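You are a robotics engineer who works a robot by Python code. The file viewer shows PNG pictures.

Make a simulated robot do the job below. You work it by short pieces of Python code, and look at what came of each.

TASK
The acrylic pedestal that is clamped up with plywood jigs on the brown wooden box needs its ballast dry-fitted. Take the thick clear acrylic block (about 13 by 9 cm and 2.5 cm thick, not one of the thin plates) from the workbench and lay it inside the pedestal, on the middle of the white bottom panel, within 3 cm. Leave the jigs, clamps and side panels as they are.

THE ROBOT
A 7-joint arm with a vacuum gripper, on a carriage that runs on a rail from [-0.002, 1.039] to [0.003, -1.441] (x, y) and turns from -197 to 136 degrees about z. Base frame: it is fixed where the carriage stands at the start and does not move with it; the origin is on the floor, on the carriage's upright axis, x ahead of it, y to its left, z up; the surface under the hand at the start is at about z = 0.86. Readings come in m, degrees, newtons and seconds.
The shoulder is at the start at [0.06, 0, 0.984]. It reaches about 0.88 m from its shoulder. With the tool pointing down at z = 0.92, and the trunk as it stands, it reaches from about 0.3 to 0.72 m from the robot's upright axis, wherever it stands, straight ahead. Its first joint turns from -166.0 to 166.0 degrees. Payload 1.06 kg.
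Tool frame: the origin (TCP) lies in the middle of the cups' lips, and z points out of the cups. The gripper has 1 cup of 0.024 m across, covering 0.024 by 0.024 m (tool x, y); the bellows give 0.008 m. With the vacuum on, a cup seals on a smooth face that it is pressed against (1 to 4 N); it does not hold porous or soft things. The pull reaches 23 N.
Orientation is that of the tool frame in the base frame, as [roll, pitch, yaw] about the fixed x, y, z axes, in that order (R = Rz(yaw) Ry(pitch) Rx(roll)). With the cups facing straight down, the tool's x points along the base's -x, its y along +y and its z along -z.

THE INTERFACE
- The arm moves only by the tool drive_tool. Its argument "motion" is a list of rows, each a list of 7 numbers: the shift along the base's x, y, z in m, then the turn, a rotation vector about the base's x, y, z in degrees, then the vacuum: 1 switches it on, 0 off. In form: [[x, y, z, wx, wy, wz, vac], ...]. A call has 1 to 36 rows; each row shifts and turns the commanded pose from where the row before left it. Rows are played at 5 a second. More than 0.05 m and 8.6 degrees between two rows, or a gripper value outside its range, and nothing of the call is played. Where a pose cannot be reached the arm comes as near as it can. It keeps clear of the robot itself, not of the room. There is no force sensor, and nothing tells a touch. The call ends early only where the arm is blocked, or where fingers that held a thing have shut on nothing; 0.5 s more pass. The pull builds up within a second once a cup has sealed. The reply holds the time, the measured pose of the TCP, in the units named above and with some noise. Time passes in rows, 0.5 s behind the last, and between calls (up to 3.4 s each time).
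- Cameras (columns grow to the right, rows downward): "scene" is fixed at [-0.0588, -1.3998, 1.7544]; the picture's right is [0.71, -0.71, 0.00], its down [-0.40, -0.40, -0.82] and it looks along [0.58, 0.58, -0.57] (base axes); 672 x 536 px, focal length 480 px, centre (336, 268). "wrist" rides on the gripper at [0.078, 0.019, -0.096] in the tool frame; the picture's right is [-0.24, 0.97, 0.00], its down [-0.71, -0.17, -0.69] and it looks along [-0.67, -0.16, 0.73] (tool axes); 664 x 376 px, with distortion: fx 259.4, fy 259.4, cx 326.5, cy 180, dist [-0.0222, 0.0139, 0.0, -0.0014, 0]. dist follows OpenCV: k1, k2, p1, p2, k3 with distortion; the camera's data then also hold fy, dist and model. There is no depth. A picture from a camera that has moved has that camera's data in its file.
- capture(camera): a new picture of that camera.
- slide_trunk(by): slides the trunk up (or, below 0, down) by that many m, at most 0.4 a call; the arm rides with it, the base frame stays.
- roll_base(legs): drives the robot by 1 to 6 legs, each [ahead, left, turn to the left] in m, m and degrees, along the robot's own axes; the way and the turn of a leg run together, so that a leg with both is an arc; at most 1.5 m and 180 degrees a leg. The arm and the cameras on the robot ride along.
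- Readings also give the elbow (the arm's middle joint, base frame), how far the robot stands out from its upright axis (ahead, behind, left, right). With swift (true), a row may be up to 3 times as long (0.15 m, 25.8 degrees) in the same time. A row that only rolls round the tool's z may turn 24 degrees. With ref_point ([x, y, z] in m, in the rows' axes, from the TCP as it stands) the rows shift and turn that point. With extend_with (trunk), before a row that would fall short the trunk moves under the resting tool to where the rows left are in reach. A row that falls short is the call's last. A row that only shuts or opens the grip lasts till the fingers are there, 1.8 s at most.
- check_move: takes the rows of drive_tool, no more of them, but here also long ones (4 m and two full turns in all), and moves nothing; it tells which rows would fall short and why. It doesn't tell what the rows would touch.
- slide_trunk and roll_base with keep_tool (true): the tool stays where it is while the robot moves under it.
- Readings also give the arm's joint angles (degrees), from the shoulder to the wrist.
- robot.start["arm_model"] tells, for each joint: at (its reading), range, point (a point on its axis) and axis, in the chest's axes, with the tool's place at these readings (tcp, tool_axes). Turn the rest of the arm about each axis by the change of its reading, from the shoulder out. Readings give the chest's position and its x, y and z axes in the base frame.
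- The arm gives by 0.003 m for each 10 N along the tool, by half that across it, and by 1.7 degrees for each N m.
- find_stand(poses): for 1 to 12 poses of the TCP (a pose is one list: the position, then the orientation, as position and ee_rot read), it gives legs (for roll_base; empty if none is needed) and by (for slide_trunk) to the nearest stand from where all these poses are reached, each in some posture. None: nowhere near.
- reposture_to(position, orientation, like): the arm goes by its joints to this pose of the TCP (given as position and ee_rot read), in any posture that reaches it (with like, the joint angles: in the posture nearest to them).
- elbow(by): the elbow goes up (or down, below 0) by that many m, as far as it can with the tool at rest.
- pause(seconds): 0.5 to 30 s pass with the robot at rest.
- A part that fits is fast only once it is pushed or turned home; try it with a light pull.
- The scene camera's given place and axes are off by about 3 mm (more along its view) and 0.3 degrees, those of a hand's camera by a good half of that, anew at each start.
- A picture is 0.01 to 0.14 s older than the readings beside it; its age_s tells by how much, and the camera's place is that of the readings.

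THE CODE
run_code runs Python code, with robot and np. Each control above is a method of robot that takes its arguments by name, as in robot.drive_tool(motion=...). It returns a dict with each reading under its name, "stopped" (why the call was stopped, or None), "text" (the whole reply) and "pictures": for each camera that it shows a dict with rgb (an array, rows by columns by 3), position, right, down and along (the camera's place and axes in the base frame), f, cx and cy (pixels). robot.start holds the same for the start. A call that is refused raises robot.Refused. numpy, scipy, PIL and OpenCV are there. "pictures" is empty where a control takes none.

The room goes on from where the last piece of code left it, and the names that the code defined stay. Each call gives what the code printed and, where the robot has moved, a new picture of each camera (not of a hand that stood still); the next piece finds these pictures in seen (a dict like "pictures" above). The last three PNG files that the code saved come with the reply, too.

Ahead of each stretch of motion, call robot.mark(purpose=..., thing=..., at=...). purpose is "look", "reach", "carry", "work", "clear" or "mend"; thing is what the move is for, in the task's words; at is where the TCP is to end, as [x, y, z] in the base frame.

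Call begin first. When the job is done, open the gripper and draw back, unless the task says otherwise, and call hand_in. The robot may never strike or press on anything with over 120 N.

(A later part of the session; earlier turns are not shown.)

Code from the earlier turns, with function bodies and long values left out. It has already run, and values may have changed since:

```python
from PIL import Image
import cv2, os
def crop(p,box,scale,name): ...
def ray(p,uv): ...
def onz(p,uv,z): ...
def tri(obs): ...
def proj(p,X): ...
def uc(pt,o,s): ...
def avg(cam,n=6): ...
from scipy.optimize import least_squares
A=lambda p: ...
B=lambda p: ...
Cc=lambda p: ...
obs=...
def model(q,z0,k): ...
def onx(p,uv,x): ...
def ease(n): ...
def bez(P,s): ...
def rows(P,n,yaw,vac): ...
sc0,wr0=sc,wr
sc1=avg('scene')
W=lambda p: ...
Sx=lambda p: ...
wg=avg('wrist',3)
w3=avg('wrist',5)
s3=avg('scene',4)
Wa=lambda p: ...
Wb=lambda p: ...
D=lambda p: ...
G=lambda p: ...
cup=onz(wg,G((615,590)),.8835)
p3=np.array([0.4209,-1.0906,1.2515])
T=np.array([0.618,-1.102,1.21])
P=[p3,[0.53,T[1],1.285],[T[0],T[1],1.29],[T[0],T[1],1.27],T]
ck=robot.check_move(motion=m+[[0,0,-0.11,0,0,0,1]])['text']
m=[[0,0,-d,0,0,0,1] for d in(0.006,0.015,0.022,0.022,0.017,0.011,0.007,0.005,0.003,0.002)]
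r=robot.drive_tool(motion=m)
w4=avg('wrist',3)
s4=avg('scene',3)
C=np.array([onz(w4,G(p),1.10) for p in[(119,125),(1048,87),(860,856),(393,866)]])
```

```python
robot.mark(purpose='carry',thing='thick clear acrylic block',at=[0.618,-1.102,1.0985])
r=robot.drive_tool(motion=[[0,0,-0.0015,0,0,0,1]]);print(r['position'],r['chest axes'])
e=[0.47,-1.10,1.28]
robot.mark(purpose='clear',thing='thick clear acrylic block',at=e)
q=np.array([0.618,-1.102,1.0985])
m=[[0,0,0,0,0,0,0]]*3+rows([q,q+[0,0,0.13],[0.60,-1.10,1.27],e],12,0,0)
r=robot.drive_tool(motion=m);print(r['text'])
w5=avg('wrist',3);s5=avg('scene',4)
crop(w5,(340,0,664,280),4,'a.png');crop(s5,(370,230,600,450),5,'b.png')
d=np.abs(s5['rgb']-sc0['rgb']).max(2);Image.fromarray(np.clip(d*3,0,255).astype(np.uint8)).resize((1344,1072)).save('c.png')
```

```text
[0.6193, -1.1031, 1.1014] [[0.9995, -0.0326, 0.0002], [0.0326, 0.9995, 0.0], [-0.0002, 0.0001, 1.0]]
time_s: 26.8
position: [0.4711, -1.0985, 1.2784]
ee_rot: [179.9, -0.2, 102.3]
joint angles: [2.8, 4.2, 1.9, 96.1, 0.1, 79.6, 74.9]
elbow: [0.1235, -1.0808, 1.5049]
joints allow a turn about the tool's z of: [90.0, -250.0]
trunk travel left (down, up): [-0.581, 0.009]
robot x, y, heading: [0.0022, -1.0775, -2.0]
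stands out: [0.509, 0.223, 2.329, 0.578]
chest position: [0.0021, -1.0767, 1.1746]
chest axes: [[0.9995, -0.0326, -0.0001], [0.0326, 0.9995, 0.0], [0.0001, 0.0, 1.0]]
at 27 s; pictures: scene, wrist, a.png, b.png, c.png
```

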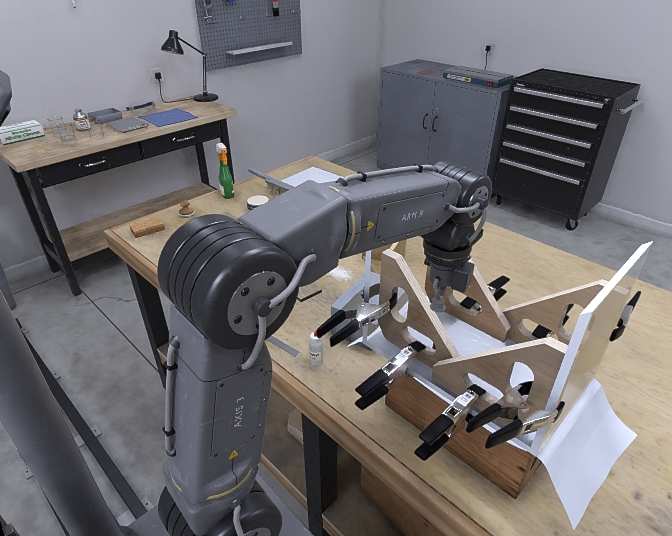

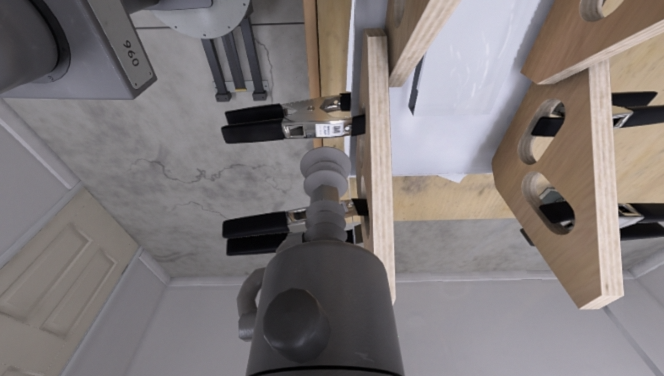

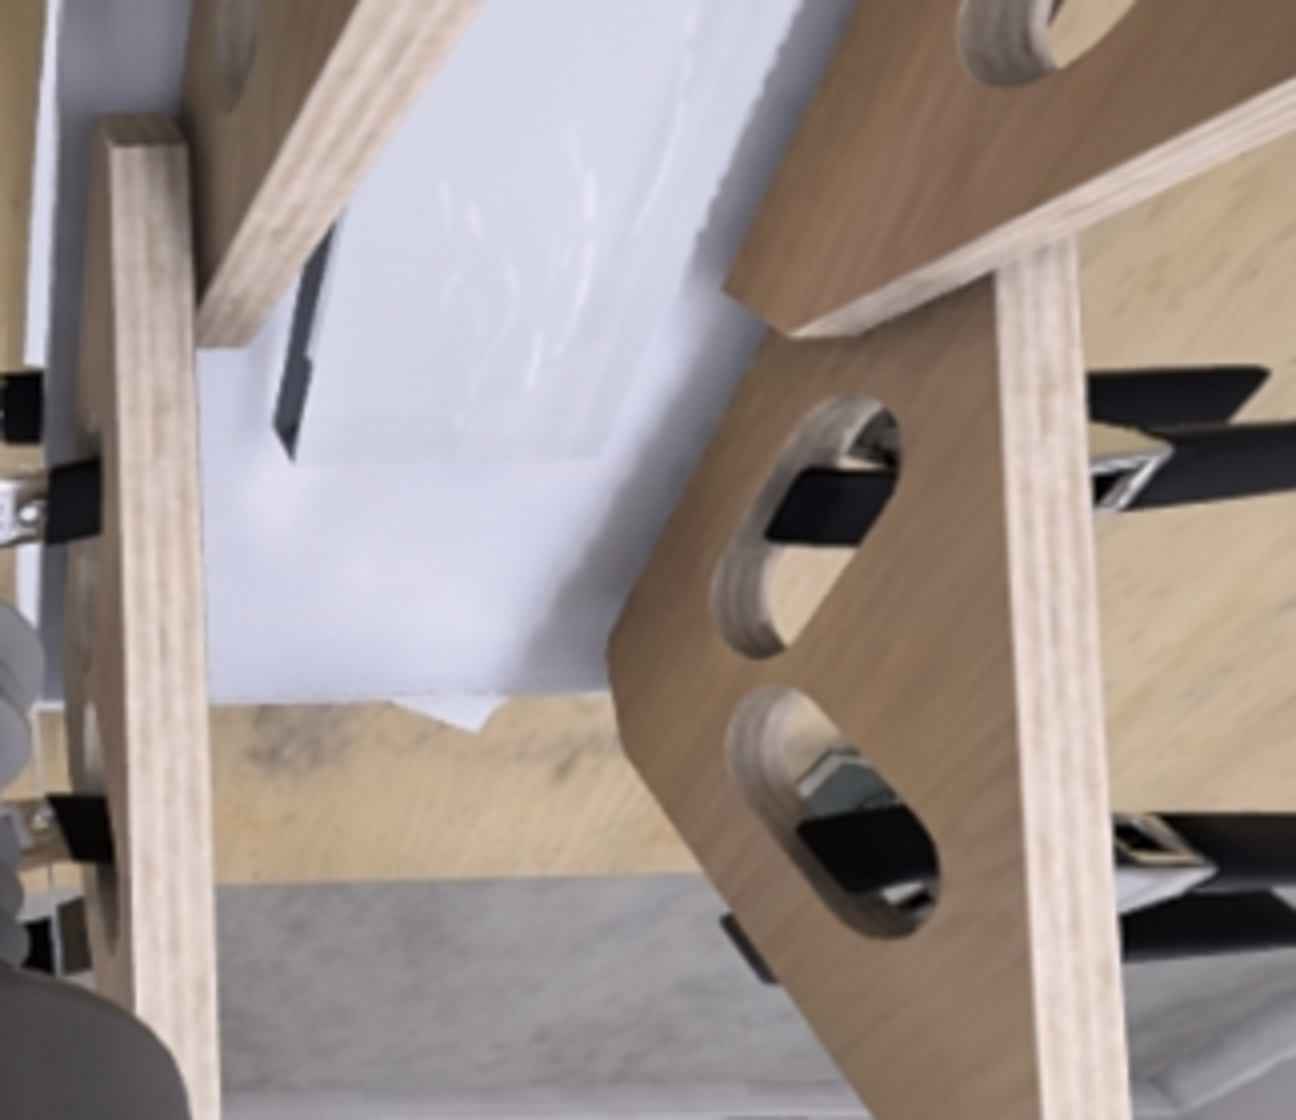

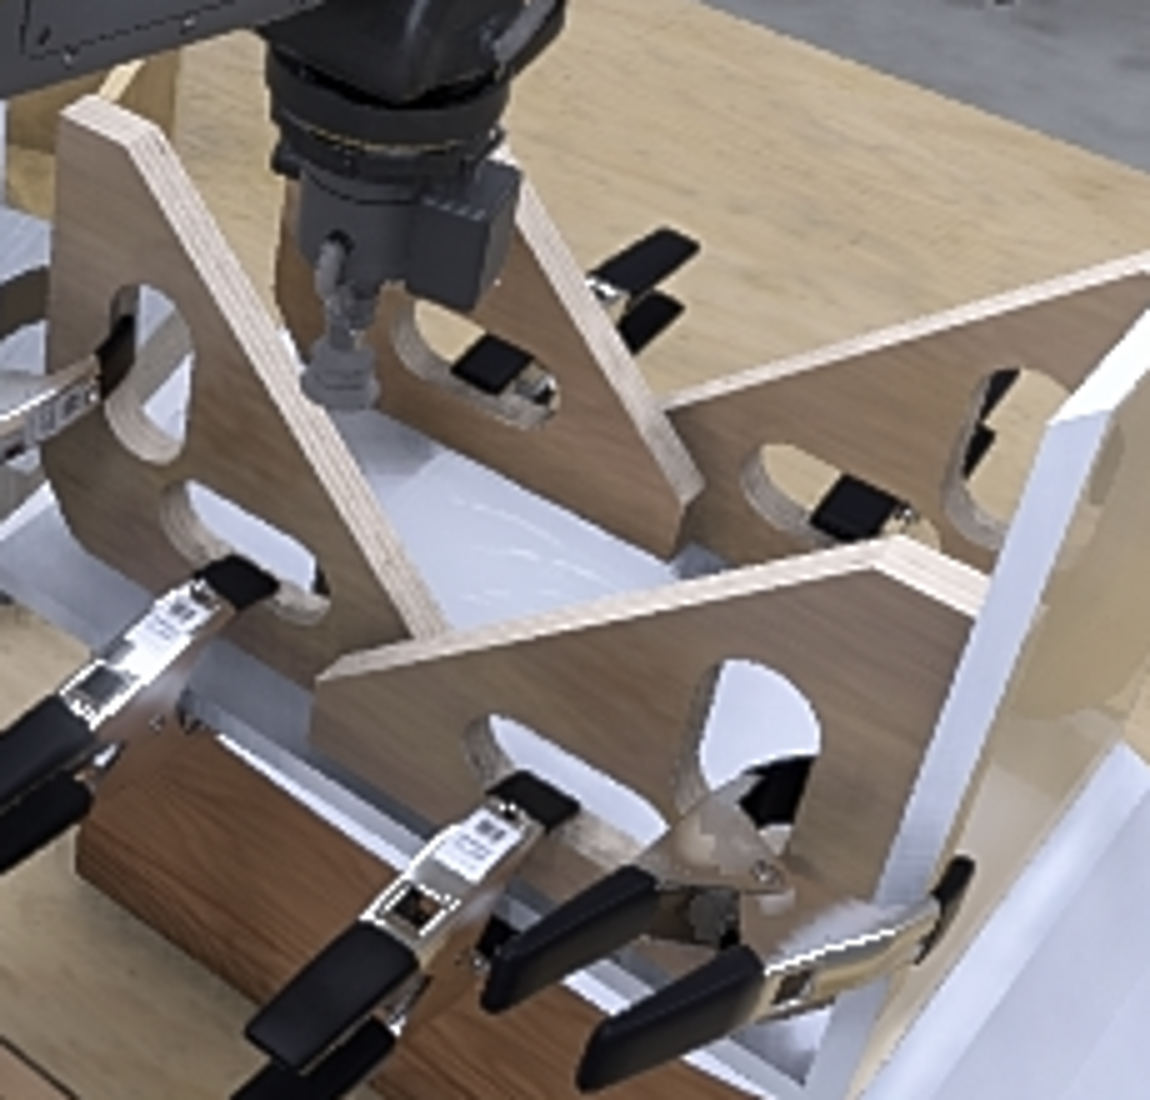

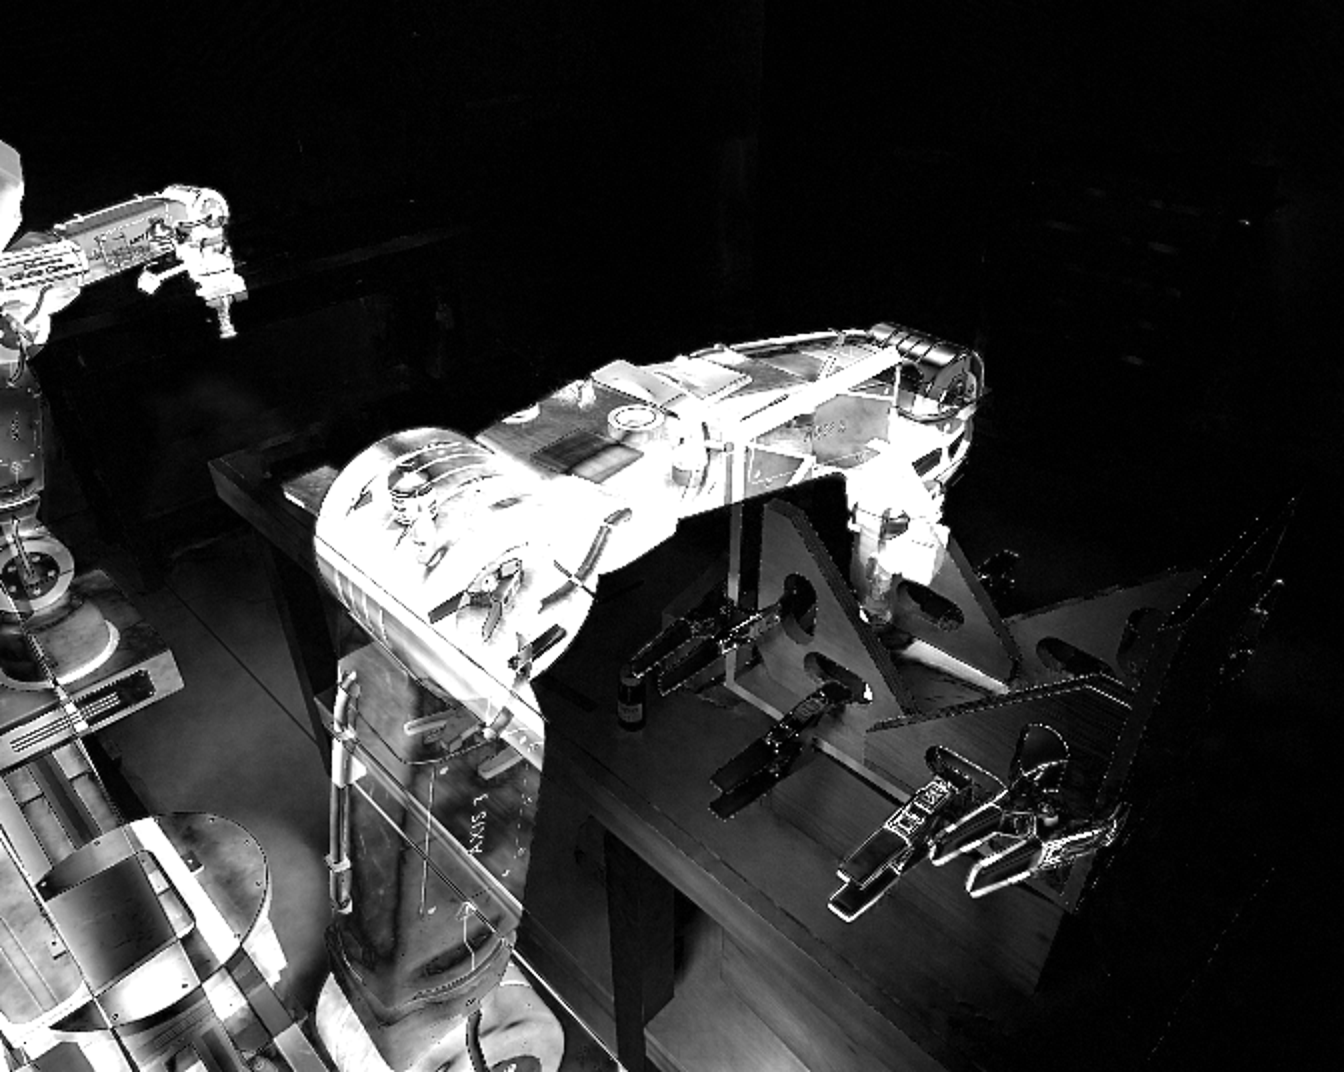

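```python
F=lambda p:uc(p,(340,0),4)
a=onz(w5,F((294,463)),1.1005);b=onz(w5,F((598,458)),1.1005);c=onz(s5,D((443,447)),1.102)
print(a,b,c,'centre',(a+c)/2)
s6=avg('scene',4)
box=(405,330,585,465)
ims=[Image.fromarray(p['rgb'].astype(np.uint8)).crop(box).resize((630,472),Image.BICUBIC) for p in(sc0,s3,s4,s6)]
o=Image.new('RGB',(1260,944))
for i,im in enumerate(ims):o.paste(im,((i%2)*630,(i//2)*472))
o.save('a.png')
def shift(p,q,bx):
    x0,y0,x1,y1=bx;g=lambda r:cv2.resize(r['rgb'].mean(2).astype(np.float32),None,fx=4,fy=4,interpolation=cv2.INTER_CUBIC)
    t=g(p)[4*y0:4*y1,4*x0:4*x1];s=g(q)[4*(y0-6):4*(y1+6),4*(x0-6):4*(x1+6)]
    l=cv2.minMaxLoc(cv2.matchTemplate(s,t,cv2.TM_CCOEFF_NORMED))[3];return (l[0]/4-6,l[1]/4-6)
for n,bx in dict(sideclamp=(478,425,510,450),floorclamp=(410,430,440,460),jigtop=(530,332,565,350),panel=(570,305,595,325)).items():
    print(n,[shift(sc0,q,bx) for q in(sc1,s3,s4,s5,s6)])
```

```text
[ 0.5713 -1.1724  1.1005] [ 0.6607 -1.1724  1.1005] [ 0.6594 -1.0416  1.102 ] centre [ 0.6154 -1.107   1.1013]
sideclamp [(0.0, 0.0), (0.0, 0.0), (0.0, 0.0), (2.75, 1.75), (2.75, 1.75)]
floorclamp [(0.0, 0.0), (0.0, 0.0), (0.0, 0.0), (-0.75, 2.0), (-0.75, 2.0)]
jigtop [(0.0, 0.0), (0.0, 0.0), (0.0, 0.0), (0.0, 0.25), (0.0, 0.25)]
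panel [(0.0, 0.0), (0.0, 0.0), (0.0, 0.0), (0.0, 0.0), (0.0, 0.0)]
at 27 s; pictures: a.png
```

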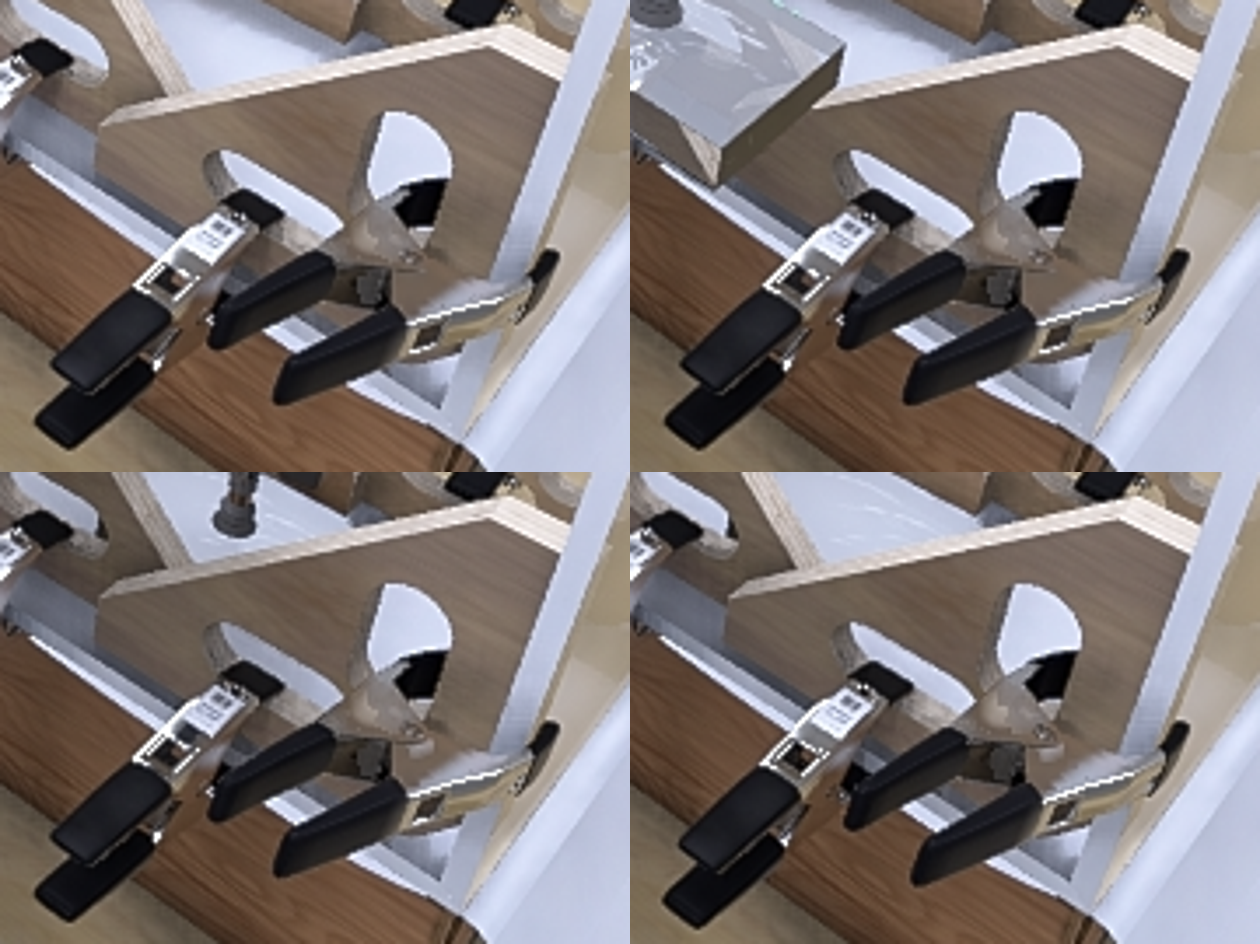

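Request:
hand_in()

```text
Handed in.
```

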